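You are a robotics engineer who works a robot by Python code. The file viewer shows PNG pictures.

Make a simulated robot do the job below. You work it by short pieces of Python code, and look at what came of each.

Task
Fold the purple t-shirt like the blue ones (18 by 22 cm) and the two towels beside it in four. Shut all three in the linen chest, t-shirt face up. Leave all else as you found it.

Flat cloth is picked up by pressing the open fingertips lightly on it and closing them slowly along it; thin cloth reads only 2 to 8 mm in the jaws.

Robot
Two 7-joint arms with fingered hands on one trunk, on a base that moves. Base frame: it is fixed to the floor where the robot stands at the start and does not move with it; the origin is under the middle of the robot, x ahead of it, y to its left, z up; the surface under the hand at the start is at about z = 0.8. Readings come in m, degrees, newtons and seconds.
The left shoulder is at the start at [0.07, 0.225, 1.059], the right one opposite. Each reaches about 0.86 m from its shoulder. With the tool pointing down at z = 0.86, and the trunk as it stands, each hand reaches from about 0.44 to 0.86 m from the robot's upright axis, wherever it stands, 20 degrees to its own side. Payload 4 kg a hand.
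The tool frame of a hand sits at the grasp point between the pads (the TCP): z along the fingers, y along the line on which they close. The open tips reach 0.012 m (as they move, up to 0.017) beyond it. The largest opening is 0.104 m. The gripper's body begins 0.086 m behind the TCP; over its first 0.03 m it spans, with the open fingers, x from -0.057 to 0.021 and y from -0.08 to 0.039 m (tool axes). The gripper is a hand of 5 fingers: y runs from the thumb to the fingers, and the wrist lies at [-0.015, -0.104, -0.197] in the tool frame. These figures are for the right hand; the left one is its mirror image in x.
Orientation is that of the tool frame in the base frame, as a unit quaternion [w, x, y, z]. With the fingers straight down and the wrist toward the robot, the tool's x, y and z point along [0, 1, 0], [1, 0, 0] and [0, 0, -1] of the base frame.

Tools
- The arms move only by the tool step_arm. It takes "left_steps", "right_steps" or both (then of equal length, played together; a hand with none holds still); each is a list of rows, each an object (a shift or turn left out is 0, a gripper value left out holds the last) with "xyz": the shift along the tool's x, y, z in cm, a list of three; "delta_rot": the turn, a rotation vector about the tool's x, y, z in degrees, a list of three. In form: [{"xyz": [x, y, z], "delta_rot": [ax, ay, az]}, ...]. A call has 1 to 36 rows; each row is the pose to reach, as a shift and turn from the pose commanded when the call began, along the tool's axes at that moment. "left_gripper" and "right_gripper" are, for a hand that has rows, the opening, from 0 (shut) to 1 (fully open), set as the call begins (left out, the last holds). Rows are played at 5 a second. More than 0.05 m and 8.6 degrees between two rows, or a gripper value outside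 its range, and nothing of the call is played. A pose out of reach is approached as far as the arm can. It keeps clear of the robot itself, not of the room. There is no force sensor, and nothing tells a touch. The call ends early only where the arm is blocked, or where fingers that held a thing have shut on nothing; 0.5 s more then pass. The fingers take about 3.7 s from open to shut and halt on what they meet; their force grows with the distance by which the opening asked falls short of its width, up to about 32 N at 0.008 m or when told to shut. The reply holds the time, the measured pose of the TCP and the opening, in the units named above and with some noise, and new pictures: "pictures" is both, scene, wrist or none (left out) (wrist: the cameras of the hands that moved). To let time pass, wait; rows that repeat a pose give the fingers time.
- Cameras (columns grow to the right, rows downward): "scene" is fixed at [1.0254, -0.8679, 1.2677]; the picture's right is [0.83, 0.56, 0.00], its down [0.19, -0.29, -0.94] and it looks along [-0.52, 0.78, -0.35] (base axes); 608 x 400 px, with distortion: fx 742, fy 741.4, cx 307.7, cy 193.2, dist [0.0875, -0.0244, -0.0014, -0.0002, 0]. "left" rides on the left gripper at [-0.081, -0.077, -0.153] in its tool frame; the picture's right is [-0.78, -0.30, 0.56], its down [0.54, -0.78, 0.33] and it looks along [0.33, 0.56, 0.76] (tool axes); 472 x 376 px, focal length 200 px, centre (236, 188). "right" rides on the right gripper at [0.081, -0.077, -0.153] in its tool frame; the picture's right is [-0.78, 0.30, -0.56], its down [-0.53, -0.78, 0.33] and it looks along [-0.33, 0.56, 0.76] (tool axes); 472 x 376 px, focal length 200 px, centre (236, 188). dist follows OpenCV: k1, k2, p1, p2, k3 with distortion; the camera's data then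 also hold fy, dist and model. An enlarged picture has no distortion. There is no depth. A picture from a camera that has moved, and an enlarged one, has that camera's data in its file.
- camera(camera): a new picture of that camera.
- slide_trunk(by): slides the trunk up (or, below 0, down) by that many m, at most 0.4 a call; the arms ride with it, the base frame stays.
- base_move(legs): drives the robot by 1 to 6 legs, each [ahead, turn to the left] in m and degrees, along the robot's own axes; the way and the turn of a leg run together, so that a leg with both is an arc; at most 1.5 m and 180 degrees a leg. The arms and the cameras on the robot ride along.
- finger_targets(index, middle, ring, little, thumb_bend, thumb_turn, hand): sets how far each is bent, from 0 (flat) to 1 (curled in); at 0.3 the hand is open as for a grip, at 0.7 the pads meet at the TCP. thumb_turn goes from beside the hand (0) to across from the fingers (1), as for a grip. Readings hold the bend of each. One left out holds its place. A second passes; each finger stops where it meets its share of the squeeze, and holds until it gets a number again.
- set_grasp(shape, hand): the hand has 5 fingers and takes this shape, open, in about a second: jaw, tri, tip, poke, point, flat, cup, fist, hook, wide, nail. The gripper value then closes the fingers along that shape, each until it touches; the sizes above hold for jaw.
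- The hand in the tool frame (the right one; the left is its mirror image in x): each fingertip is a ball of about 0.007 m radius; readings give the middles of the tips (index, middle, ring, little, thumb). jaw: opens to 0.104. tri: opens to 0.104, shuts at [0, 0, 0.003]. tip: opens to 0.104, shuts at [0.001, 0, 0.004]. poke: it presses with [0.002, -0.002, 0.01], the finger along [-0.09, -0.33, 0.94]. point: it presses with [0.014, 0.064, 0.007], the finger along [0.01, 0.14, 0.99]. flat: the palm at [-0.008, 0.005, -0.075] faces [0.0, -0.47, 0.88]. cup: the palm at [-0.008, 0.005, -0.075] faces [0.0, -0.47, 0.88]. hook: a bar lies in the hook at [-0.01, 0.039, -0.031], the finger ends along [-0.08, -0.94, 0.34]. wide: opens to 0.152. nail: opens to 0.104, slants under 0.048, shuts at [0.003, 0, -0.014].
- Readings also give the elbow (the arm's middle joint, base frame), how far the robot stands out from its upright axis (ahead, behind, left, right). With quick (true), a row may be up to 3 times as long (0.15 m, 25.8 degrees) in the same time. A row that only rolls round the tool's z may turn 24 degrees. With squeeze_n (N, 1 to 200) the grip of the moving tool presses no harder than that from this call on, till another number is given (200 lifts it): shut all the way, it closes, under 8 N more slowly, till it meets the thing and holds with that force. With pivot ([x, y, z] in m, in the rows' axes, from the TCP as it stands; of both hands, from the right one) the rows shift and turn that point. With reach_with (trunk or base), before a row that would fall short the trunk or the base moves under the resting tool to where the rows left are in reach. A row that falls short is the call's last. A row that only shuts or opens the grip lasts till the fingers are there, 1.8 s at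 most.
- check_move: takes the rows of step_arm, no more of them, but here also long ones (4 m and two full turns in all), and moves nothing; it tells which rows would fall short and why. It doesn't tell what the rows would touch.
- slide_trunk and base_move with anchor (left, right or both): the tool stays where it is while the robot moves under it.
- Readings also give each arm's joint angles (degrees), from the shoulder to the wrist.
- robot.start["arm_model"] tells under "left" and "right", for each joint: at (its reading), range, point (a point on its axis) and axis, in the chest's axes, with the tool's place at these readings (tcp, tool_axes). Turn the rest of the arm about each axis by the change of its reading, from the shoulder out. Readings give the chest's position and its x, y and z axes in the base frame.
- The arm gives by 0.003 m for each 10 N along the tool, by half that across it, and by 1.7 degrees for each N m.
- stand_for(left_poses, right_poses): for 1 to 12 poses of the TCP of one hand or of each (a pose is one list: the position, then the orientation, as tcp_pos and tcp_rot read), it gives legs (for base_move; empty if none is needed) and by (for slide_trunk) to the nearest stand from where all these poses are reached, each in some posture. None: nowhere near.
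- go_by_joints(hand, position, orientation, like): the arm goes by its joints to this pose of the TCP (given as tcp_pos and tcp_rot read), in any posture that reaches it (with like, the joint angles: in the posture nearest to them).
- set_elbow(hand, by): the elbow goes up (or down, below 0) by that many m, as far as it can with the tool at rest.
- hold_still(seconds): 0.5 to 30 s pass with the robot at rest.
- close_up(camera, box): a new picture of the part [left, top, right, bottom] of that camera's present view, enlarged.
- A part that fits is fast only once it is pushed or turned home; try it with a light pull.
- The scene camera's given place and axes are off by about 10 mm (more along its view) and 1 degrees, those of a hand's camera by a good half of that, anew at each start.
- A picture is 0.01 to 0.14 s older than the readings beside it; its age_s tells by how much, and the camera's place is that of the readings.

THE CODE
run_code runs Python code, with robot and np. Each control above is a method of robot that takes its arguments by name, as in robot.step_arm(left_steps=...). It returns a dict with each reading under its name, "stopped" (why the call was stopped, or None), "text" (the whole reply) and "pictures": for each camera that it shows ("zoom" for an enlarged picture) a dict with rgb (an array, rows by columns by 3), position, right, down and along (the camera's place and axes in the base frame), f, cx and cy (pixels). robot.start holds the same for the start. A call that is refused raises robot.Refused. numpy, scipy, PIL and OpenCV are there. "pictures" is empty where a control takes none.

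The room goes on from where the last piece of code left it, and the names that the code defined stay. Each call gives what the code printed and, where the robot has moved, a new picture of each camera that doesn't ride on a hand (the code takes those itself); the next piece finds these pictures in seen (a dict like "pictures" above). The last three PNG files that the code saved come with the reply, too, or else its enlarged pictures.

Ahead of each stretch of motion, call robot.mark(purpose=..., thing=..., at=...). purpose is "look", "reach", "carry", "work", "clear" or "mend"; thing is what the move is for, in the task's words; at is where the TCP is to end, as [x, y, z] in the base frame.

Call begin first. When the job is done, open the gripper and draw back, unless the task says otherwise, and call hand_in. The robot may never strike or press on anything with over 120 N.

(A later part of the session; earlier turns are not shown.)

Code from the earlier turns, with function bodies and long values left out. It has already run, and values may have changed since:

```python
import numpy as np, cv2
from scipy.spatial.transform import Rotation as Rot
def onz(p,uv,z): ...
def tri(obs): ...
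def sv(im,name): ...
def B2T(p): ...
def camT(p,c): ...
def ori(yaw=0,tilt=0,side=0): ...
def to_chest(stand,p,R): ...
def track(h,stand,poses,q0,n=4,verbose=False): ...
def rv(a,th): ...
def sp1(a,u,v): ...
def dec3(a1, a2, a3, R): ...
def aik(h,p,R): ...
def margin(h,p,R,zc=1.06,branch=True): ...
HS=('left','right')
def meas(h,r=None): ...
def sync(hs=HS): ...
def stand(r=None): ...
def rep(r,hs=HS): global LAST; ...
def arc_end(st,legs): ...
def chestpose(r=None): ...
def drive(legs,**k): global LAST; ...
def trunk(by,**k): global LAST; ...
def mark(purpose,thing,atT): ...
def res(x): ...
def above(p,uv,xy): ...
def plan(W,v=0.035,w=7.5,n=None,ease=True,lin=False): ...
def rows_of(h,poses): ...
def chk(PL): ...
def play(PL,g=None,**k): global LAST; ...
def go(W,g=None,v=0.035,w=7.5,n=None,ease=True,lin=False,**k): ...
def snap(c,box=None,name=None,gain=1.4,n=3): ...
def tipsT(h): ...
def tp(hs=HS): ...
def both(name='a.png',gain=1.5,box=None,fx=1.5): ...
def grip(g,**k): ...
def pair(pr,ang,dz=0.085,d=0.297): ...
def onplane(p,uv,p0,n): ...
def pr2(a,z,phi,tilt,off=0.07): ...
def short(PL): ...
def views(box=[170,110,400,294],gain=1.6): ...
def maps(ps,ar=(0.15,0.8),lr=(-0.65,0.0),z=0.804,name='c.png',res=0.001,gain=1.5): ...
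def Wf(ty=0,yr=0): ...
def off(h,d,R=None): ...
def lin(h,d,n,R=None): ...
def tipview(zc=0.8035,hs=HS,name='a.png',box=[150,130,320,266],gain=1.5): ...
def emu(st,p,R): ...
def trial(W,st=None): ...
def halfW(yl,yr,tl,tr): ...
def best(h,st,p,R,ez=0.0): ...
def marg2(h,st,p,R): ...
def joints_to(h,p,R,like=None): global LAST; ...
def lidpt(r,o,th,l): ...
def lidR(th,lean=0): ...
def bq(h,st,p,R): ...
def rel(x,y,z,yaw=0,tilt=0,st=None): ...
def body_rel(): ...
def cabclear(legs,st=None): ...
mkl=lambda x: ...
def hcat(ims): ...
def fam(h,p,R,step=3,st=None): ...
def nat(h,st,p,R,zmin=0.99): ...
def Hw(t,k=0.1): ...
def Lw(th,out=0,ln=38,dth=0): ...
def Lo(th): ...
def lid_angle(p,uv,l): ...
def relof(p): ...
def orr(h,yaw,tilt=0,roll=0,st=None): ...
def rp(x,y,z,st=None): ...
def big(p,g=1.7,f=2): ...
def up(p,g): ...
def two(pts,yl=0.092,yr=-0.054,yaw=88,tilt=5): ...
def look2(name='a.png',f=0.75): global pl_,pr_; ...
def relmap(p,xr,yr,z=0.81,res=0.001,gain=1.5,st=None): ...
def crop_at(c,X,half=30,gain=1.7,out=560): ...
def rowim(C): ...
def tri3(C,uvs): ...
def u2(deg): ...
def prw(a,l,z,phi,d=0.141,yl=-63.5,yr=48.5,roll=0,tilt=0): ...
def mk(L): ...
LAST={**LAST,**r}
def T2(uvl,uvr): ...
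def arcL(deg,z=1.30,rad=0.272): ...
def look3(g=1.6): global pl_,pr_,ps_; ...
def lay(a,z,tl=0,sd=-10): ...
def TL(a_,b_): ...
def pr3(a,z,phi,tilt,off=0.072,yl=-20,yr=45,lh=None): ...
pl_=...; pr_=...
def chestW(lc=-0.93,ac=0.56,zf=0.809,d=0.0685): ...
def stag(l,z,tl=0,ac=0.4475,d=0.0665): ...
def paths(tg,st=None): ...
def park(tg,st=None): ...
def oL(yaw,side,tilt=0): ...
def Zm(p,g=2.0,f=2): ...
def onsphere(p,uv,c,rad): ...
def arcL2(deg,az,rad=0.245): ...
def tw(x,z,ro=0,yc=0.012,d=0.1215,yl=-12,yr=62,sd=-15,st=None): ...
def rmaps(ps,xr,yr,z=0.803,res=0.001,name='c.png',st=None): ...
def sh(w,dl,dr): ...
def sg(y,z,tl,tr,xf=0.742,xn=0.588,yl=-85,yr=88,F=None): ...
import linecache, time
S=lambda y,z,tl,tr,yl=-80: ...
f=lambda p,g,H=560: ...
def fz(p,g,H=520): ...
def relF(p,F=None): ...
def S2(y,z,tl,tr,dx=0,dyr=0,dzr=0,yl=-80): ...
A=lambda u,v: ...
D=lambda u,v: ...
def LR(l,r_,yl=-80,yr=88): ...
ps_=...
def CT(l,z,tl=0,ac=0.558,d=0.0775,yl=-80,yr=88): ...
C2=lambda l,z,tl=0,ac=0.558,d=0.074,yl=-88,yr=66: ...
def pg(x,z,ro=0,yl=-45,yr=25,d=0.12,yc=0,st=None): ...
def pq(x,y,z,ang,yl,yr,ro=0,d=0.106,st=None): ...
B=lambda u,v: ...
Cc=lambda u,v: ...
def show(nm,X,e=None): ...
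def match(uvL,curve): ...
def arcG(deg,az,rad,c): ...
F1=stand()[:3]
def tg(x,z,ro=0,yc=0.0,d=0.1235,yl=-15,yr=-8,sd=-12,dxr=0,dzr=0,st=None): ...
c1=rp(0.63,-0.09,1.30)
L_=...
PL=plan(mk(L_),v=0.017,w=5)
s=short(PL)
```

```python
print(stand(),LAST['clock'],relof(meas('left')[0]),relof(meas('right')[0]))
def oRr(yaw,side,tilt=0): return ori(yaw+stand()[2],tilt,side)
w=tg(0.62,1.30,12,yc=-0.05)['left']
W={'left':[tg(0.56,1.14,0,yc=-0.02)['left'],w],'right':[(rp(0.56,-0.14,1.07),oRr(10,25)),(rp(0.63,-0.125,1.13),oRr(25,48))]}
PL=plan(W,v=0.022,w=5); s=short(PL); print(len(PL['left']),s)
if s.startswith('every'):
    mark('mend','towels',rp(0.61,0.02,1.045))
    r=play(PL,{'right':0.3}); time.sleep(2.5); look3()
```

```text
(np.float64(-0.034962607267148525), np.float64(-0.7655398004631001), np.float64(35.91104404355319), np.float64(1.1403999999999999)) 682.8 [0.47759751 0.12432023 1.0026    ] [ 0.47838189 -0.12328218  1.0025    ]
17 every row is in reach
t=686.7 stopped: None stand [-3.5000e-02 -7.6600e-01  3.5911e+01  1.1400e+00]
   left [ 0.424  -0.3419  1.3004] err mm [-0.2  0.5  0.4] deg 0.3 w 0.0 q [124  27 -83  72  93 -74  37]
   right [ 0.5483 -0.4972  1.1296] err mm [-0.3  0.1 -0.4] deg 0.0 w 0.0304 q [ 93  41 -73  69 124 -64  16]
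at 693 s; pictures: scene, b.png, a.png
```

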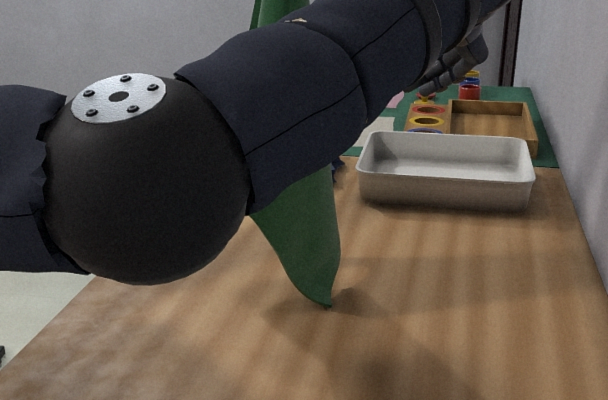

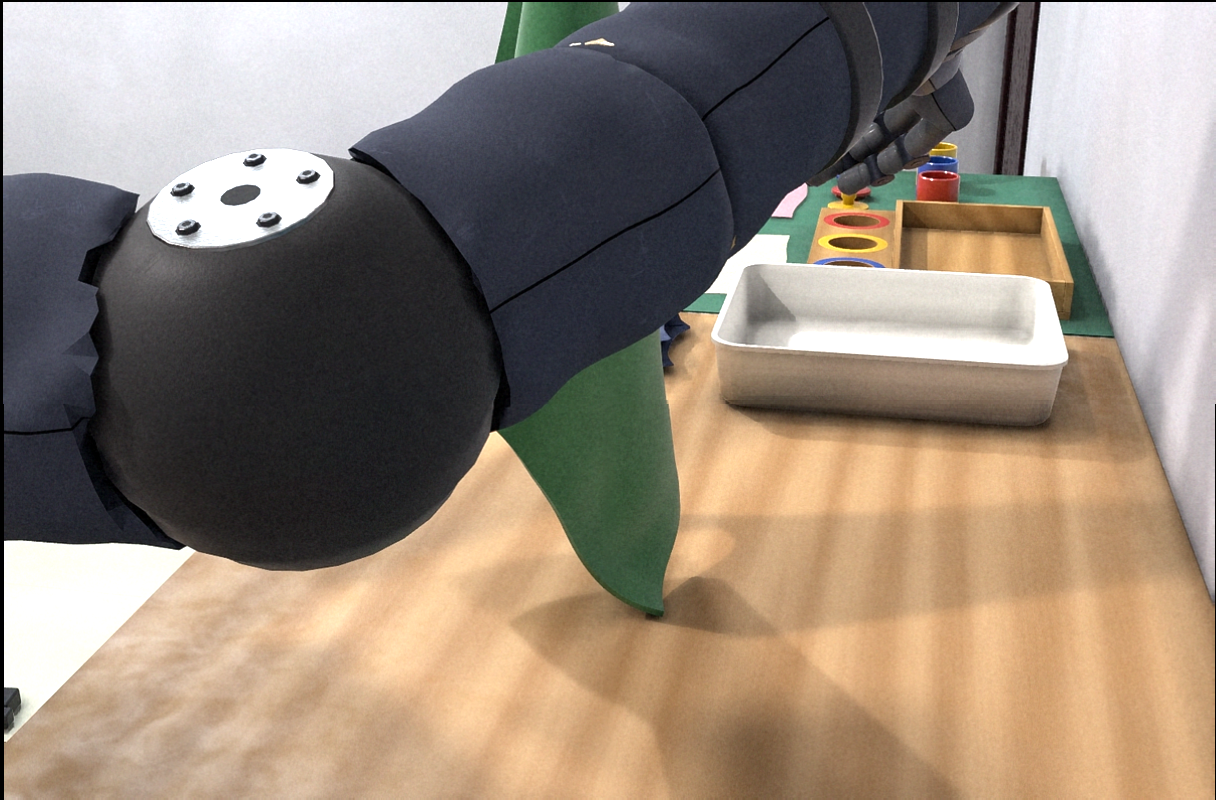

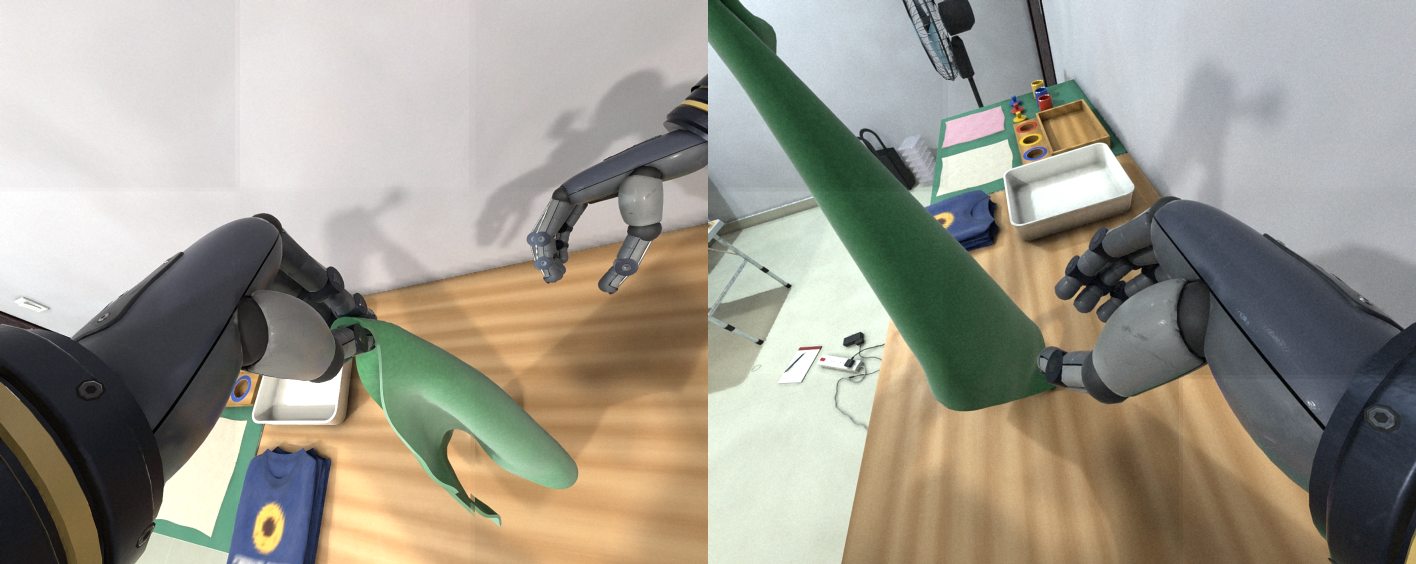

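```python
p2=snap('left',[215,195,405,360]); sv(fz(p2,1.8,760),'a.png')
p1=snap('scene',[225,0,345,60]); sv(fz(p1,2.5,400),'b.png')
pL=meas('left')[0]
for rad in (0.26,0.275,0.29):
    print(rad,[relof(x).round(3) for x in onsphere(pl_,np.array((498,523.))*2,pL,rad)])
X,e=TL((572,480),(950,408)); print('lobe',relof(X).round(3),e)
print(relof(pl_['position']).round(3),relof(pr_['position']).round(3))
st=stand()
for x,y in [(0.62,0.07),(0.66,0.10),(0.70,0.10),(0.66,0.16),(0.70,0.18)]:
    print(x,y,[marg2('left',st,rp(x,y,1.30),orr('left',ry,0,10)) for ry in (-15,15,35,55,75)])
```

```text
0.26 [array([0.494, 0.044, 1.526]), array([0.528, 0.099, 1.058])]
0.275 [array([0.493, 0.042, 1.542]), array([0.53 , 0.101, 1.042])]
0.29 [array([0.491, 0.04 , 1.558]), array([0.531, 0.103, 1.026])]
lobe [0.524 0.01  0.948] [0.001637207463391667, 0.0016372074633914378]
[0.5   0.053 1.447] [ 0.582 -0.21   1.282]
0.62 0.07 [38, 24, 13, 5, -1]
0.66 0.1 [40, 31, 20, 17, -1]
0.7 0.1 [36, 30, 21, -1, -1]
0.66 0.16 [40, 33, 22, 14, -1]
0.7 0.18 [42, 36, 31, 17, -1]
at 693 s; pictures: a.png, b.png
```

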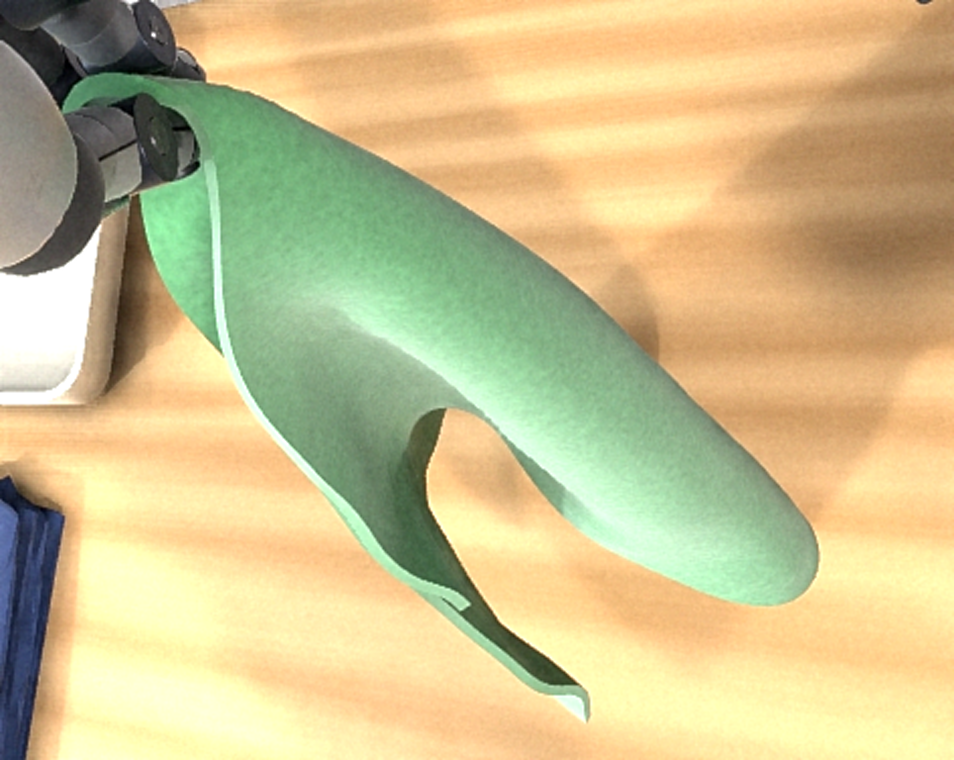

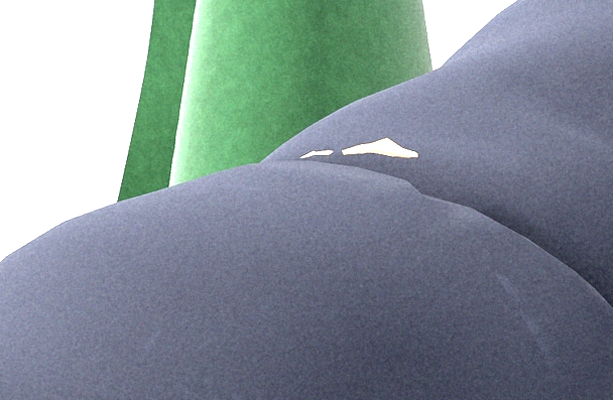

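```python
k2=p2['rgb'].shape[0]/760
for uv,rad in [((468,603),0.275),((588,720),0.43),((420,440),0.30),((445,408),0.31)]:
    print(uv,relof(onsphere(p2,np.array(uv)*k2,pL,rad)[1]).round(3))
p5=snap('left',[270,265,350,355]); sv(fz(p5,1.9,760),'a.png')
```

```text
(468, 603) [0.57  0.113 1.033]
(588, 720) [0.536 0.12  0.881]
(420, 440) [0.63  0.096 1.001]
(445, 408) [0.637 0.079 0.991]
at 693 s; pictures: a.png
```

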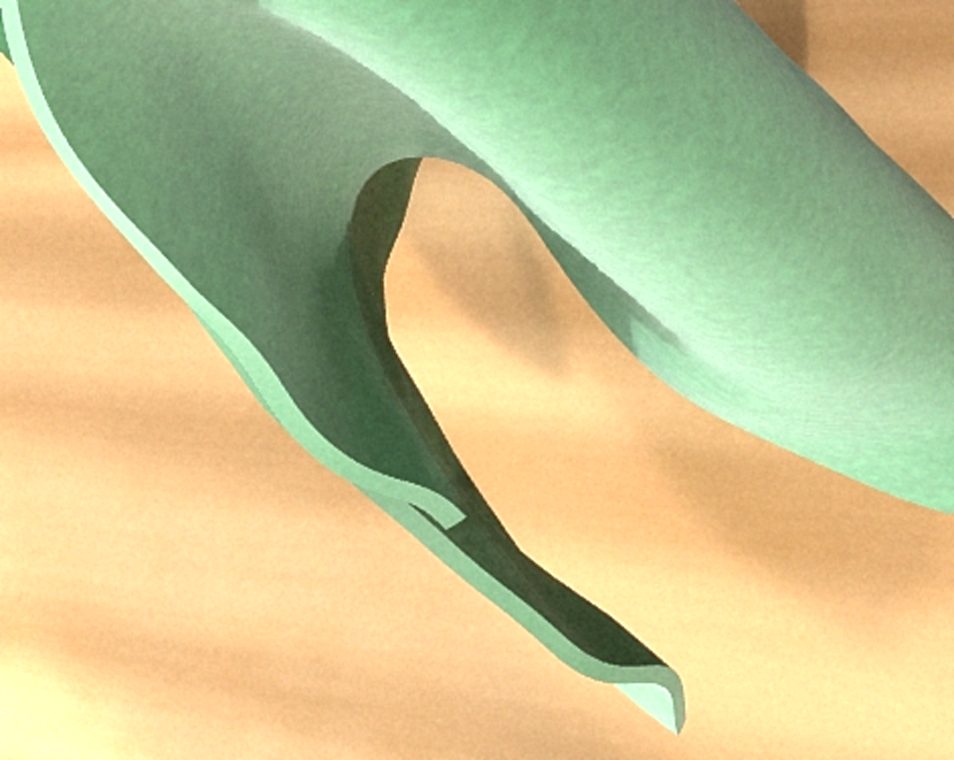

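```python
def oS(yaw,side,ro=0,st=None):
    st=st or stand(); return Rot.from_rotvec(-np.radians(ro)*u2(st[2]+90)).as_matrix()@ori(yaw+st[2],0,side)
for x,y,z in [(0.62,0.12,1.30),(0.64,0.18,1.30),(0.64,0.18,1.24),(0.66,0.24,1.28)]:
    for sd in (15,30,45):
        print(x,y,z,'side',sd,[marg2('left',st,rp(x,y,z),oS(ry,sd,20)) for ry in (-30,-10,10,30)],[marg2('left',st,rp(x,y,z),oS(ry,sd,40)) for ry in (-30,-10,10,30)])
```

```text
0.62 0.12 1.3 side 15 [41, 35, 24, 13] [40, 37, 29, 14]
0.62 0.12 1.3 side 30 [37, 27, 14, 7] [37, 28, 16, 8]
0.62 0.12 1.3 side 45 [34, 20, 8, 4] [32, 18, 9, 2]
0.64 0.18 1.3 side 15 [43, 38, 29, 17] [42, 42, 33, 24]
0.64 0.18 1.3 side 30 [40, 33, 19, 11] [38, 35, 22, 13]
0.64 0.18 1.3 side 45 [38, 25, 13, 13] [36, 24, 14, 6]
0.64 0.18 1.24 side 15 [47, 39, 33, 25] [35, 36, 34, 26]
0.64 0.18 1.24 side 30 [43, 35, 25, 17] [32, 32, 23, 14]
0.64 0.18 1.24 side 45 [38, 27, 18, 13] [31, 24, 14, 11]
0.66 0.24 1.28 side 15 [46, 41, 34, 25] [44, 43, 39, 30]
0.66 0.24 1.28 side 30 [45, 37, 31, 19] [38, 39, 31, 21]
0.66 0.24 1.28 side 45 [41, 32, 21, 17] [36, 30, 22, 14]
at 693 s; pictures: none, as the robot has not moved
```

```python
W={'left':[(rp(0.64,0.13,1.305),oS(-5,10,16)),(rp(0.65,0.19,1.30),oS(5,32,16))],'right':[(rp(0.58,-0.09,1.125),oRr(10,50)),(rp(0.54,-0.05,1.12),oRr(-5,52))]}
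PL=plan(W,v=0.014,w=4); s=short(PL); print(len(PL['left']),s)
if s.startswith('every'):
    r=play(PL); time.sleep(2.5); look3()
```

```text
14 every row is in reach
t=696.4 stopped: None stand [-3.5000e-02 -7.6600e-01  3.5911e+01  1.1400e+00]
   left [ 0.3793 -0.2303  1.3004] err mm [-0.9  0.3  0.4] deg 0.2 w 0.0 q [ 133   18 -105   69   68  -92   40]
   right [ 0.4316 -0.489   1.1203] err mm [-0.2  0.5  0.3] deg 0.3 w 0.0304 q [105  53 -90 118  70 -42 103]
at 699 s; pictures: scene, b.png, a.png
```

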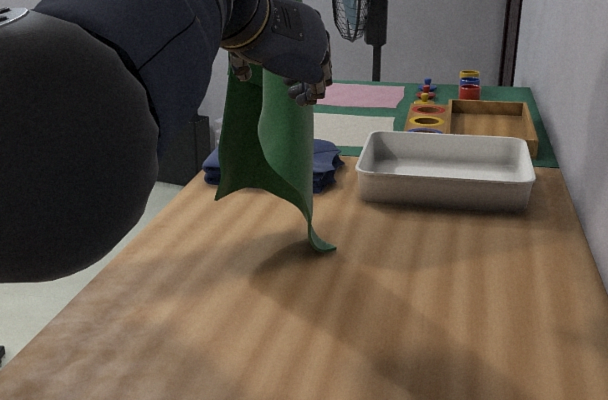

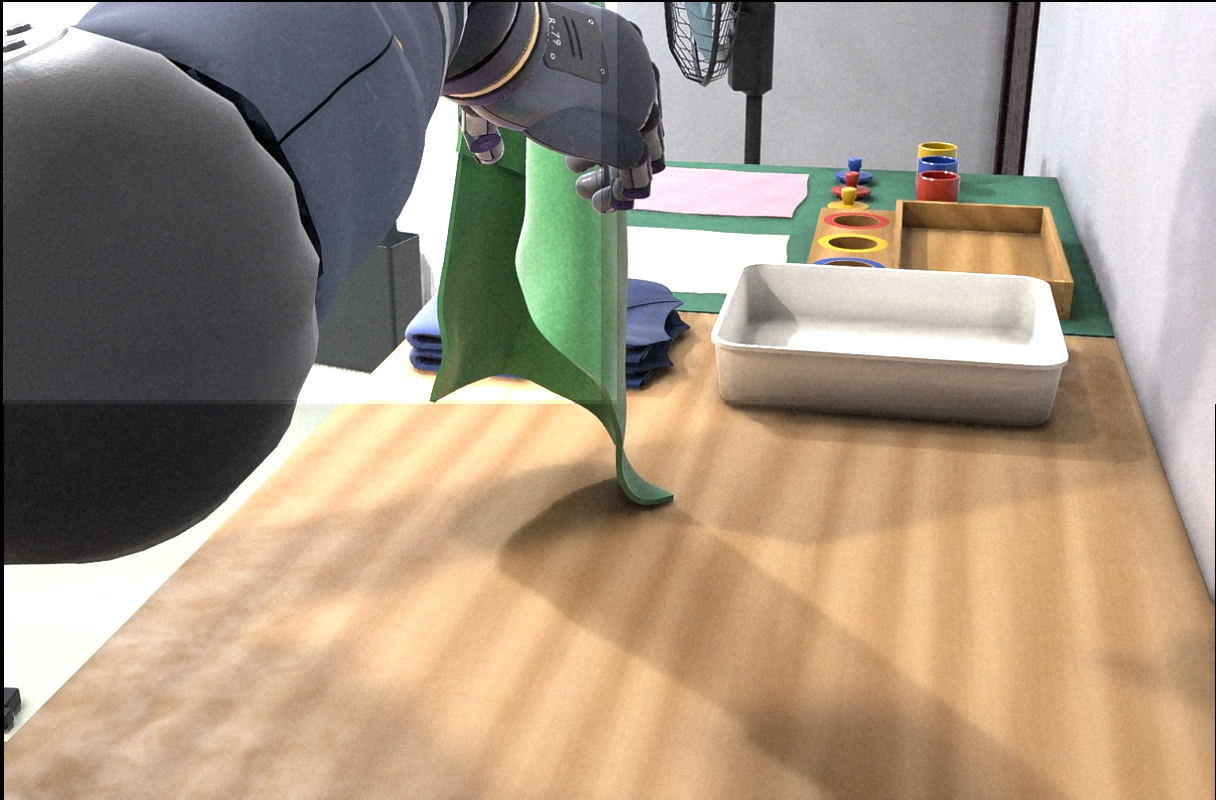

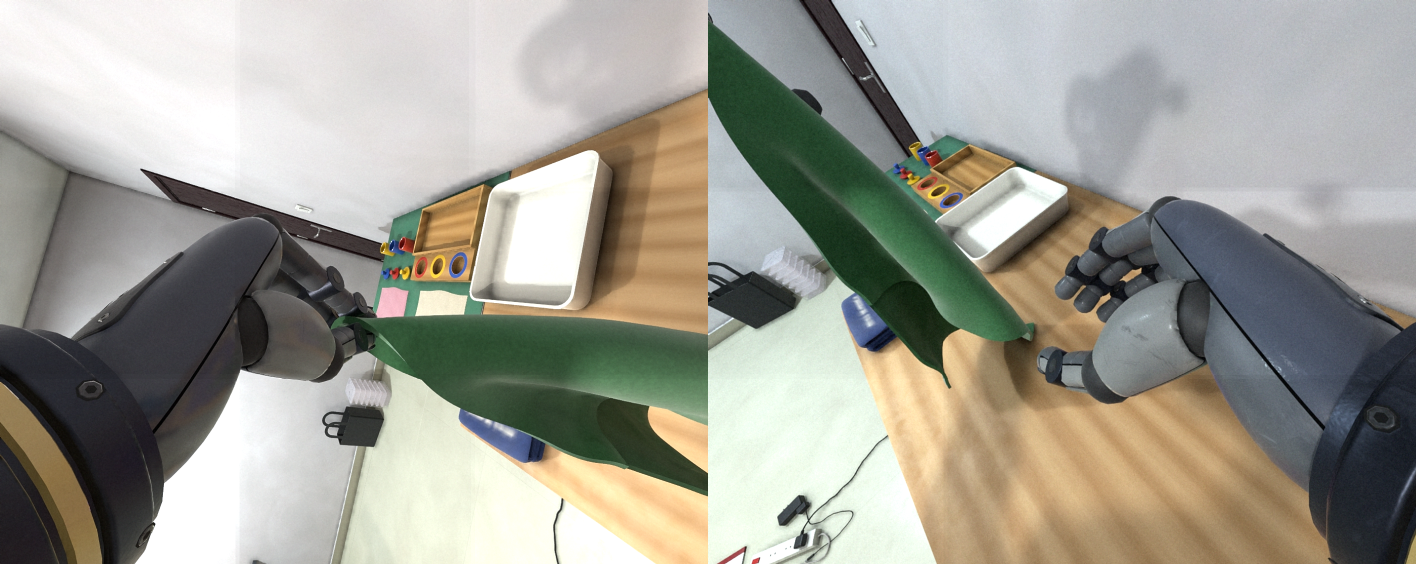

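```python
Lp=[(rp(0.64,0.19,1.22),oS(3,18,10)),(rp(0.595,0.16,1.125),oS(2,4,2)),(rp(0.565,0.08,1.09),oS(2,-6,-3)),(rp(0.56,-0.01,1.10),oS(0,-12,-3)),(rp(0.565,-0.03,1.16),oS(0,-12,0))]
Rp=[(rp(0.54,-0.07,1.11),oRr(-3,50)),(rp(0.545,-0.10,1.07),oRr(0,48)),(rp(0.55,-0.135,1.03),oRr(2,46)),(rp(0.55,-0.17,1.0),oRr(4,45)),(rp(0.55,-0.16,0.99),oRr(5,45))]
print([marg2('left',st,*w) for w in Lp],[marg2('right',st,*w) for w in Rp])
PL=plan({'left':Lp,'right':Rp},v=0.02,w=5); s=short(PL); print(len(PL['left']),s)
if s.startswith('every'):
    mark('mend','towels',Lp[-1][0])
    r=play(PL); time.sleep(1.5); look3(); print([B2T(LAST[h+'_elbow']).round(3) for h in HS])
```

```text
[34, 38, 42, 45, 41] [27, 28, 31, 34, 34]
24 every row is in reach
t=704.0 stopped: None stand [-3.5000e-02 -7.6600e-01  3.5911e+01  1.1390e+00]
   left [ 0.4392 -0.4582  1.1607] err mm [-0.9  0.3  0.7] deg 0.1 w 0.0 q [120  19 -91  89  86 -77  77]
   right [ 0.5044 -0.5717  0.9899] err mm [ 0.2  0.8 -0.1] deg 0.2 w 0.0304 q [ 92  66 -96 110  96 -30  51]
[array([ 0.064, -0.31 ,  1.296]), array([ 0.449, -1.055,  1.142])]
at 706 s; pictures: scene, b.png, a.png
```

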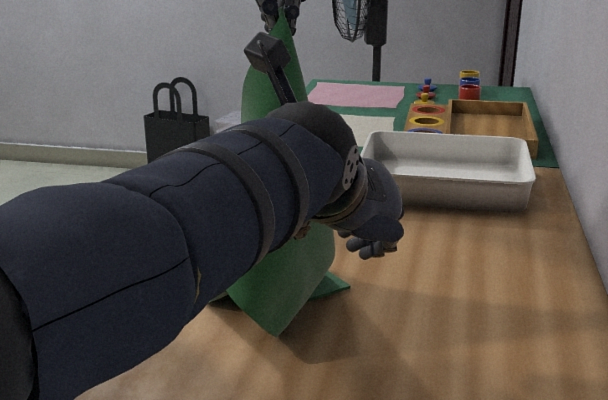

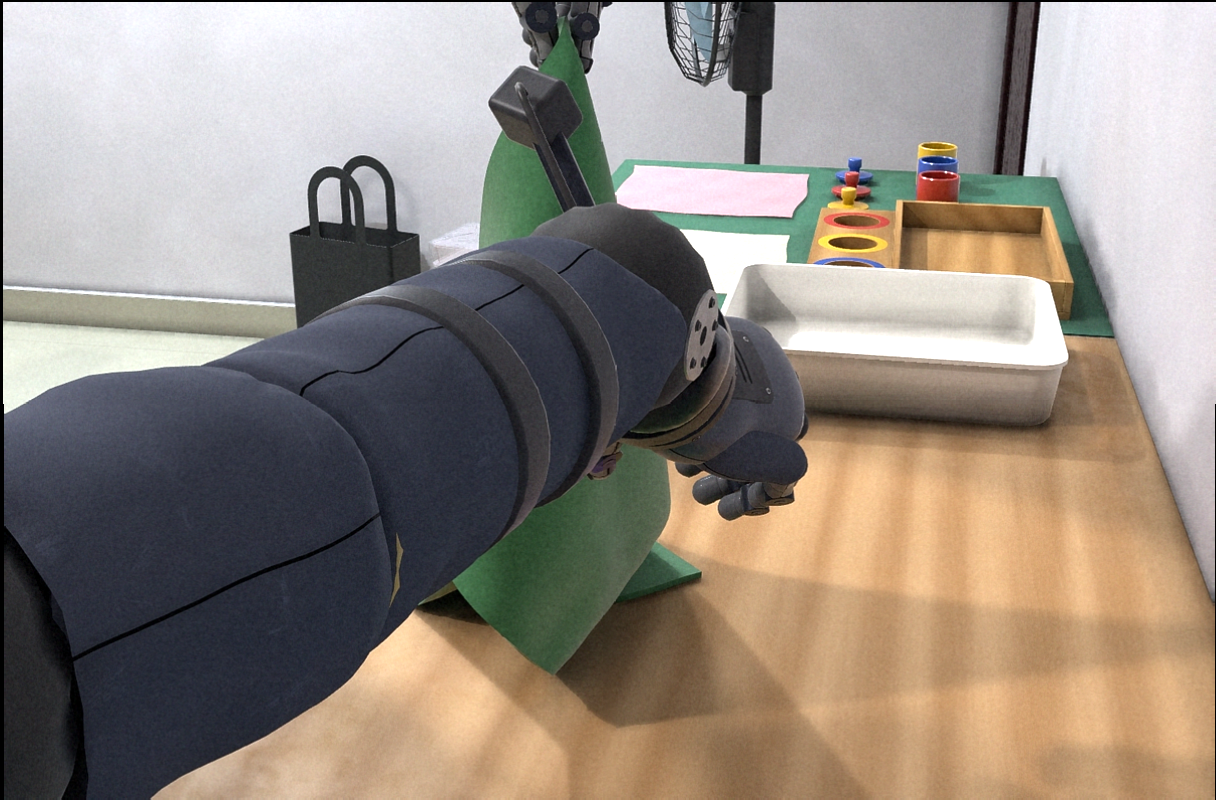

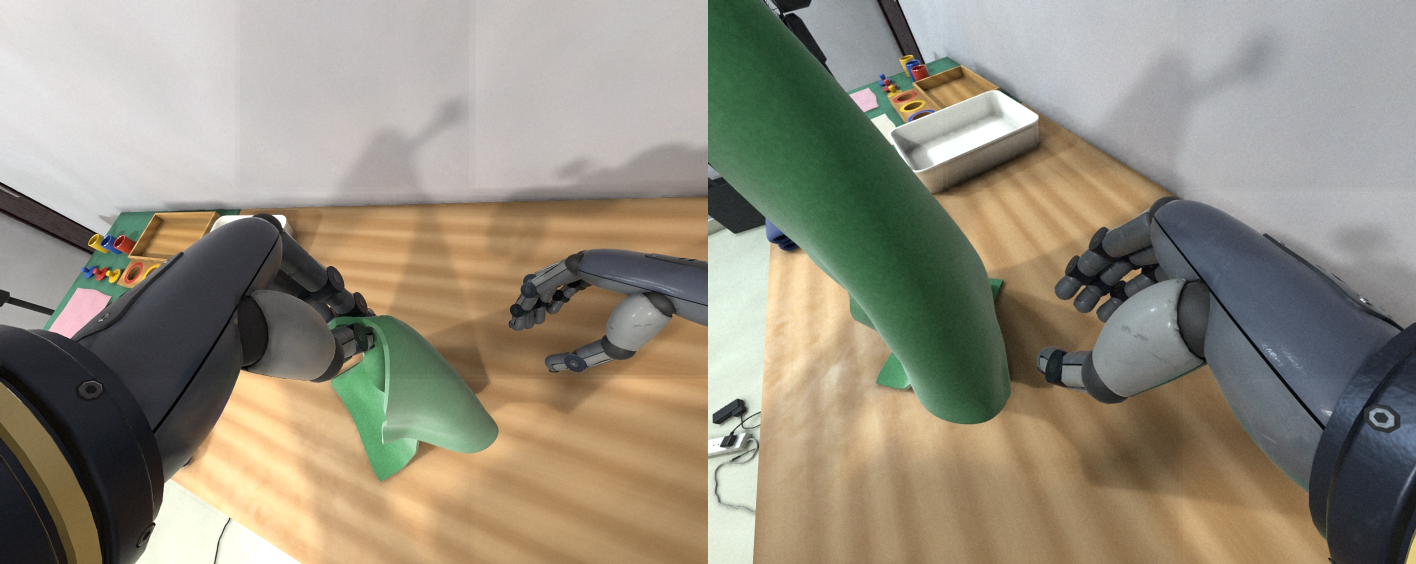

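```python
p2=snap('left',[205,195,345,330]); p3=snap('right',[70,165,215,290])
a=fz(p2,1.8,620); b=fz(p3,2.4,620); print(a.shape); sv(np.hstack([a,b]),'a.png')
X,e=TL((384,440),(851,313)); print(relof(X).round(3),e,np.linalg.norm(X-meas('left')[0]))
X,e=TL((490,445),(975,422)); print('lobe',relof(X).round(3),e)
X,e=TL((381,479),(877,384)); print('long corner',relof(X).round(3),e)
```

```text
(620, 778, 3)
[0.524 0.037 0.951] [0.0006025184015240118, 0.0006025184015240403] 0.22364798871036823
lobe [ 0.488 -0.068  0.85 ] [0.0043119011822682, 0.00431190118226824]
long corner [0.49  0.105 0.8  ] [0.0019133134369199972, 0.0019133134369198328]
at 706 s; pictures: a.png
```

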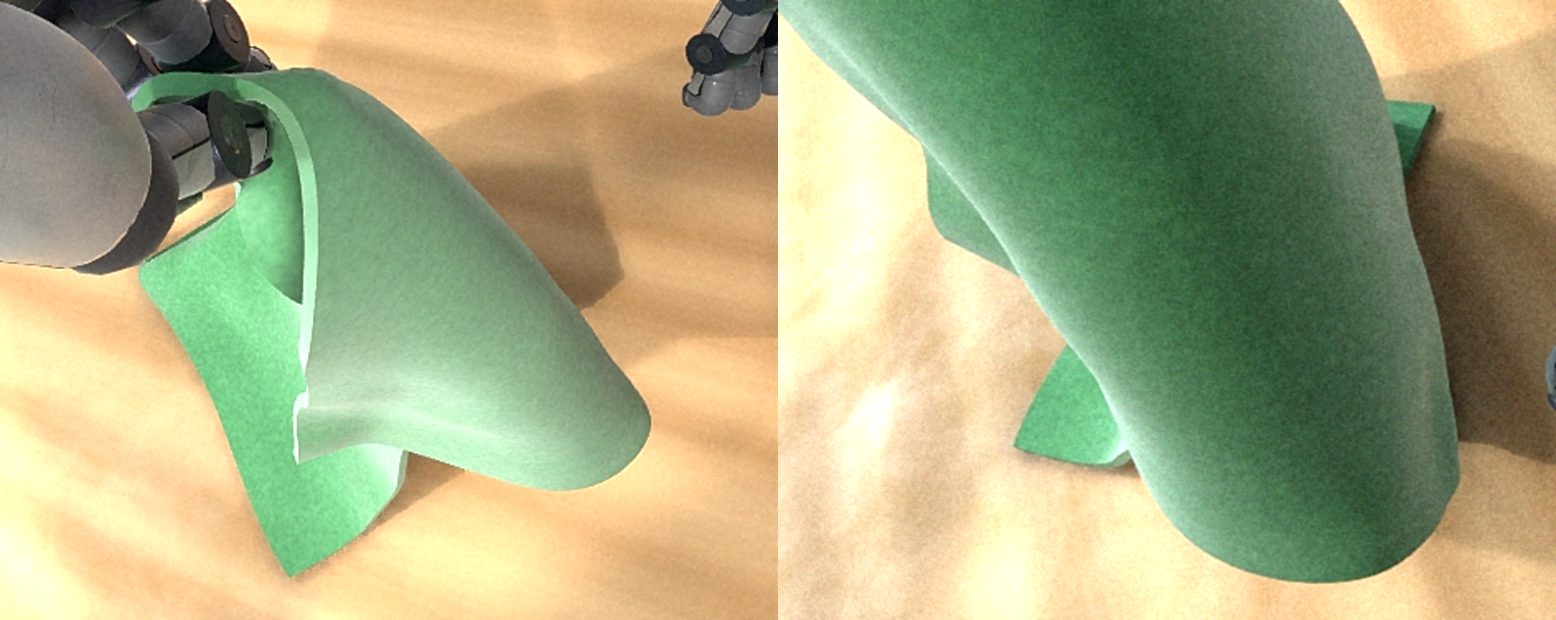

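```python
k2=p2['rgb'].shape[0]/620; pL=meas('left')[0]
for uv,rad in [((298,462),0.275),((370,443),0.28),((450,463),0.30),((303,400),0.24),((308,320),0.12)]:
    print(uv,relof(onsphere(p2,np.array(uv)*k2,pL,rad)[1]).round(3))
st=stand()
for x,y in [(0.58,-0.03),(0.62,0.0),(0.66,0.0),(0.62,0.06),(0.68,0.06)]:
    print('L',x,y,[[marg2('left',st,rp(x,y,1.19),oS(ry,sd,0)) for ry in (30,45,60,75)] for sd in (-15,-40)])
for x,y in [(0.52,0.0),(0.56,0.03),(0.60,0.03),(0.60,0.08)]:
    print('R',x,y,[[marg2('right',st,rp(x,y,0.93),oRr(ry,sd)) for ry in (20,40,60,80)] for sd in (-35,-55)])
```

```text
(298, 462) [0.526 0.054 0.901]
(370, 443) [0.524 0.024 0.889]
(450, 463) [ 0.507 -0.001  0.868]
(303, 400) [0.543 0.035 0.93 ]
(308, 320) [ 0.547 -0.005  1.044]
L 0.58 -0.03 [[30, 24, 14, -1], [44, 31, 19, 11]]
L 0.62 0.0 [[33, 26, 19, 6], [46, 36, 25, 16]]
L 0.66 0.0 [[30, 24, 16, -1], [46, 39, 30, 21]]
L 0.62 0.06 [[35, 28, 22, 15], [45, 39, 27, 17]]
L 0.68 0.06 [[36, 30, 23, 13], [51, 42, 33, 24]]
R 0.52 0.0 [[25, 31, 26, 26], [13, 22, 23, 19]]
R 0.56 0.03 [[24, 33, 37, 37], [13, 23, 34, 29]]
R 0.6 0.03 [[24, 33, 42, 45], [14, 25, 38, 37]]
R 0.6 0.08 [[16, 25, 33, 40], [-1, 18, 30, 40]]
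at 706 s; pictures: none, as the robot has not moved
```

```python
Lp=[(rp(0.555,-0.02,1.16),oS(-30,-10,0)),(rp(0.525,0.02,1.16),oS(-65,-10,0)),(rp(0.505,0.07,1.165),oS(-100,-10,0)),(rp(0.495,0.115,1.18),oS(-125,-10,0))]
Rp=[(rp(0.57,-0.155,0.99),oRr(15,45)),(rp(0.60,-0.13,0.995),oRr(28,45)),(rp(0.625,-0.09,1.0),oRr(40,45)),(rp(0.635,-0.04,1.0),oRr(48,45))]
print([marg2('left',st,*w) for w in Lp],[marg2('right',st,*w) for w in Rp])
PL=plan({'left':Lp,'right':Rp},v=0.02,w=6); s=short(PL); print(len(PL['left']),s)
if s.startswith('every'):
    mark('mend','towels',Lp[-1][0])
    r=play(PL); time.sleep(1.5); look3(); print([B2T(LAST[h+'_elbow']).round(3) for h in HS])
```

```text
[47, 41, 23, 7] [46, 53, 43, 39]
23 every row is in reach
t=710.9 stopped: None stand [-3.5000e-02 -7.6600e-01  3.5911e+01  1.1390e+00]
   left [ 0.2977 -0.382   1.1798] err mm [-0.6  0.2 -0.2] deg 0.2 w 0.0 q [ 107   23  -76   59  136 -115  -64]
   right [ 0.5026 -0.4253  0.9996] err mm [-0.1  0.3 -0.4] deg 0.3 w 0.0304 q [ 85  21 -80  46 133 -73 -15]
[array([ 0.065, -0.28 ,  1.236]), array([ 0.466, -0.803,  1.116])]
at 713 s; pictures: scene, b.png, a.png
```

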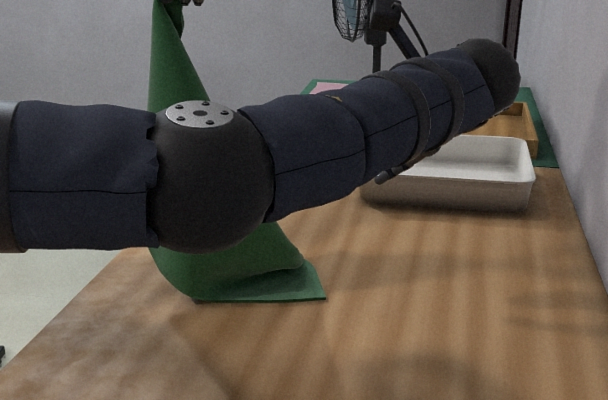

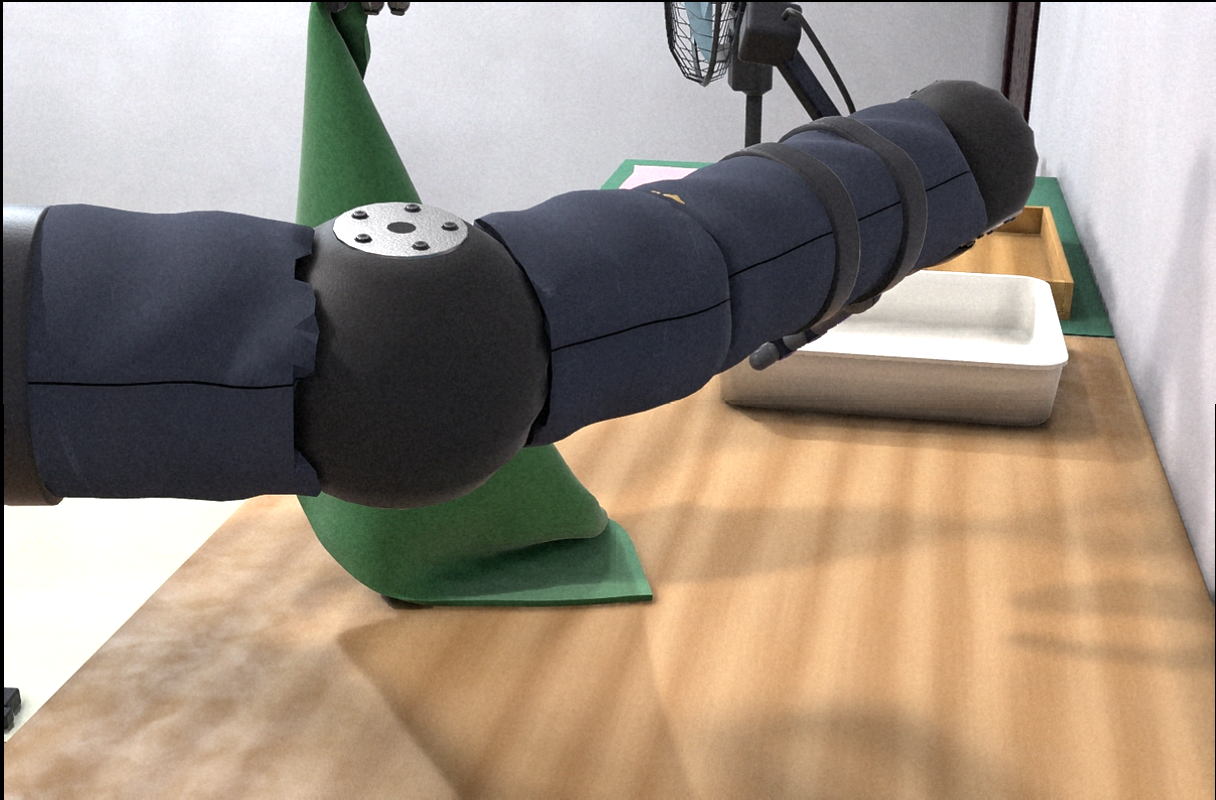

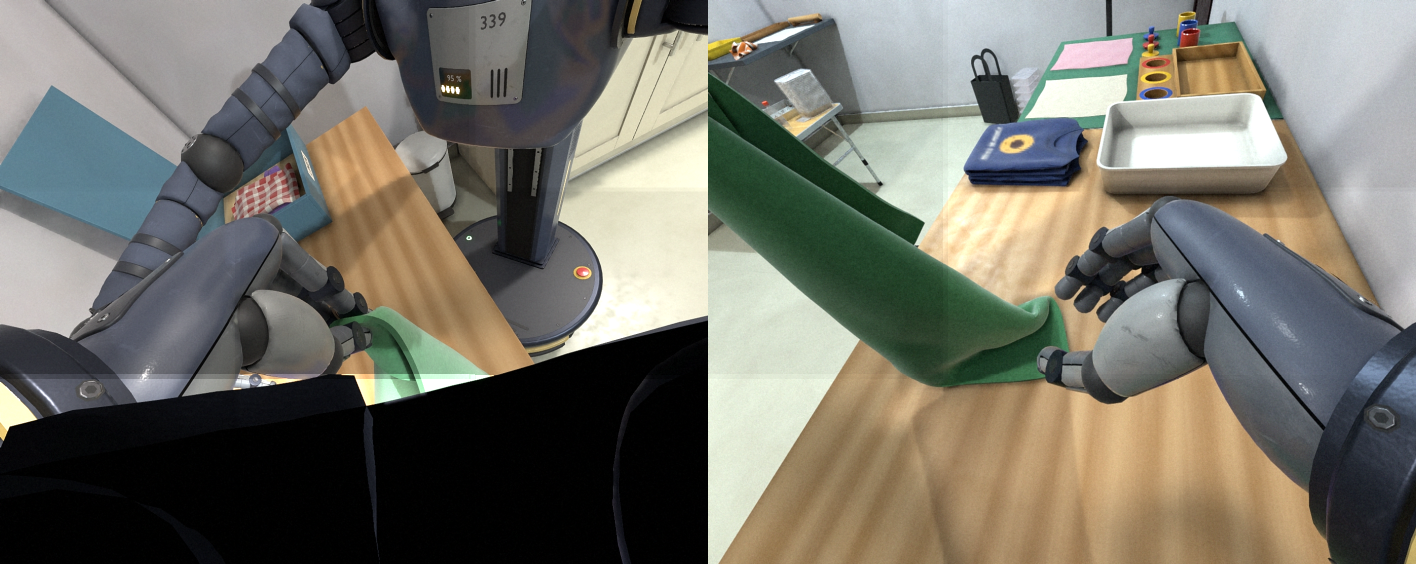

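```python
p3=snap('right',[0,40,240,270]); sv(fz(p3,2.2,800),'a.png')
p1=snap('scene',[120,0,240,110]); sv(fz(p1,2.4,500),'b.png')
pL=meas('left')[0]
for rad in (0.265,0.28): print([relof(x).round(3) for x in onsphere(pr_,np.array((923-708,222.))*2,pL,rad)])
print(relof(pr_['position']).round(3))
for uv in [(652,598),(400,600),(612,520)]: print(relof(onz(ps_,np.array(uv,float),0.803)).round(3))
```

```text
[array([ 0.615, -0.118,  1.147]), array([0.552, 0.207, 0.938])]
[array([ 0.618, -0.135,  1.158]), array([0.549, 0.223, 0.927])]
[ 0.617 -0.131  1.155]
[0.638 0.008 0.803]
[0.49  0.074 0.803]
[0.662 0.122 0.803]
at 713 s; pictures: a.png, b.png
```

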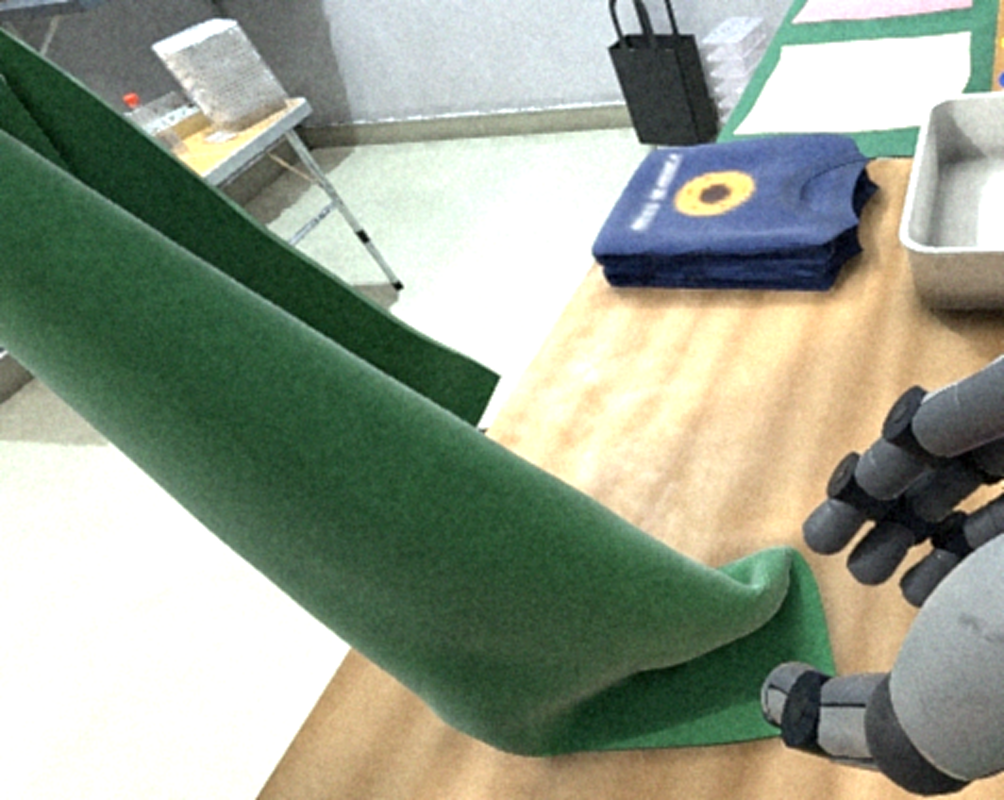

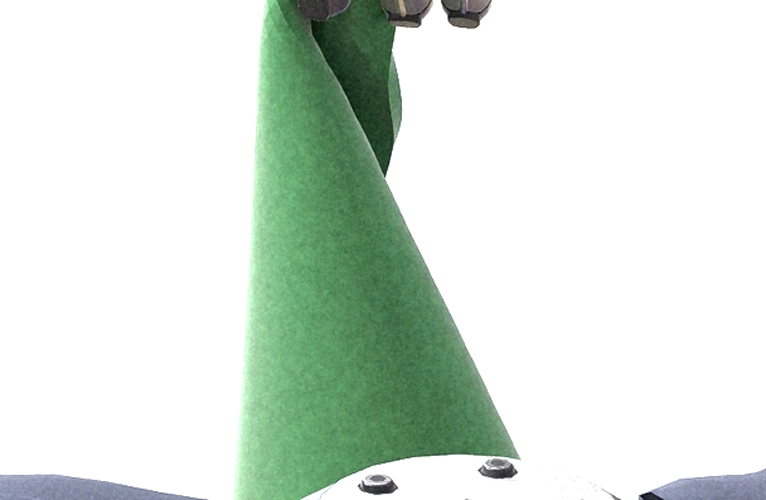

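```python
for x,y in [(0.50,0.10),(0.50,0.03),(0.54,0.03),(0.50,-0.03),(0.56,0.08)]:
    print('L',x,y,[[marg2('left',st,rp(x,y,1.33),oS(ry,sd,ro)) for ry in (-100,-115,-130)] for sd,ro in ((-10,0),(15,0),(30,0),(0,30))])
```

```text
L 0.5 0.1 [[-1, -1, -1], [23, 15, 5], [33, 28, 19], [32, 25, 13]]
L 0.5 0.03 [[1, -1, -1], [27, 19, 9], [37, 31, 22], [35, 26, 16]]
L 0.54 0.03 [[-1, -1, -1], [23, 14, -1], [36, 29, 19], [34, 24, 13]]
L 0.5 -0.03 [[-1, -1, -1], [29, 21, 10], [39, 33, 25], [37, 28, 15]]
L 0.56 0.08 [[-1, -1, -1], [20, 7, -1], [34, 25, 14], [33, 23, 11]]
at 713 s; pictures: none, as the robot has not moved
```

```python
Lp=[(rp(0.50,0.09,1.25),oS(-120,10,8)),(rp(0.515,0.04,1.335),oS(-120,20,12))]
Rp=[(rp(0.645,-0.06,1.06),oRr(46,46)),(rp(0.655,-0.08,1.13),oRr(42,48))]
print([marg2('left',st,*w) for w in Lp],[marg2('right',st,*w) for w in Rp])
PL=plan({'left':Lp,'right':Rp},v=0.016,w=5); s=short(PL); print(len(PL['left']),s)
if s.startswith('every'):
    r=play(PL); time.sleep(2.5); look3(); print([B2T(LAST[h+'_elbow']).round(3) for h in HS])
```

```text
[23, 26] [35, 31]
14 every row is in reach
t=716.6 stopped: None stand [-3.5000e-02 -7.6600e-01  3.5911e+01  1.1400e+00]
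   left [ 0.3582 -0.4312  1.3351] err mm [-0.6  0.   0.1] deg 0.3 w 0.0 q [121  21 -66  63 123 -94 -69]
   right [ 0.5424 -0.4461  1.1296] err mm [-0.2  0.3 -0.4] deg 0.2 w 0.0304 q [ 96  20 -75  35 134 -83  -7]
[array([ 0.045, -0.304,  1.308]), array([ 0.464, -0.799,  1.179])]
at 722 s; pictures: scene, b.png, a.png
```

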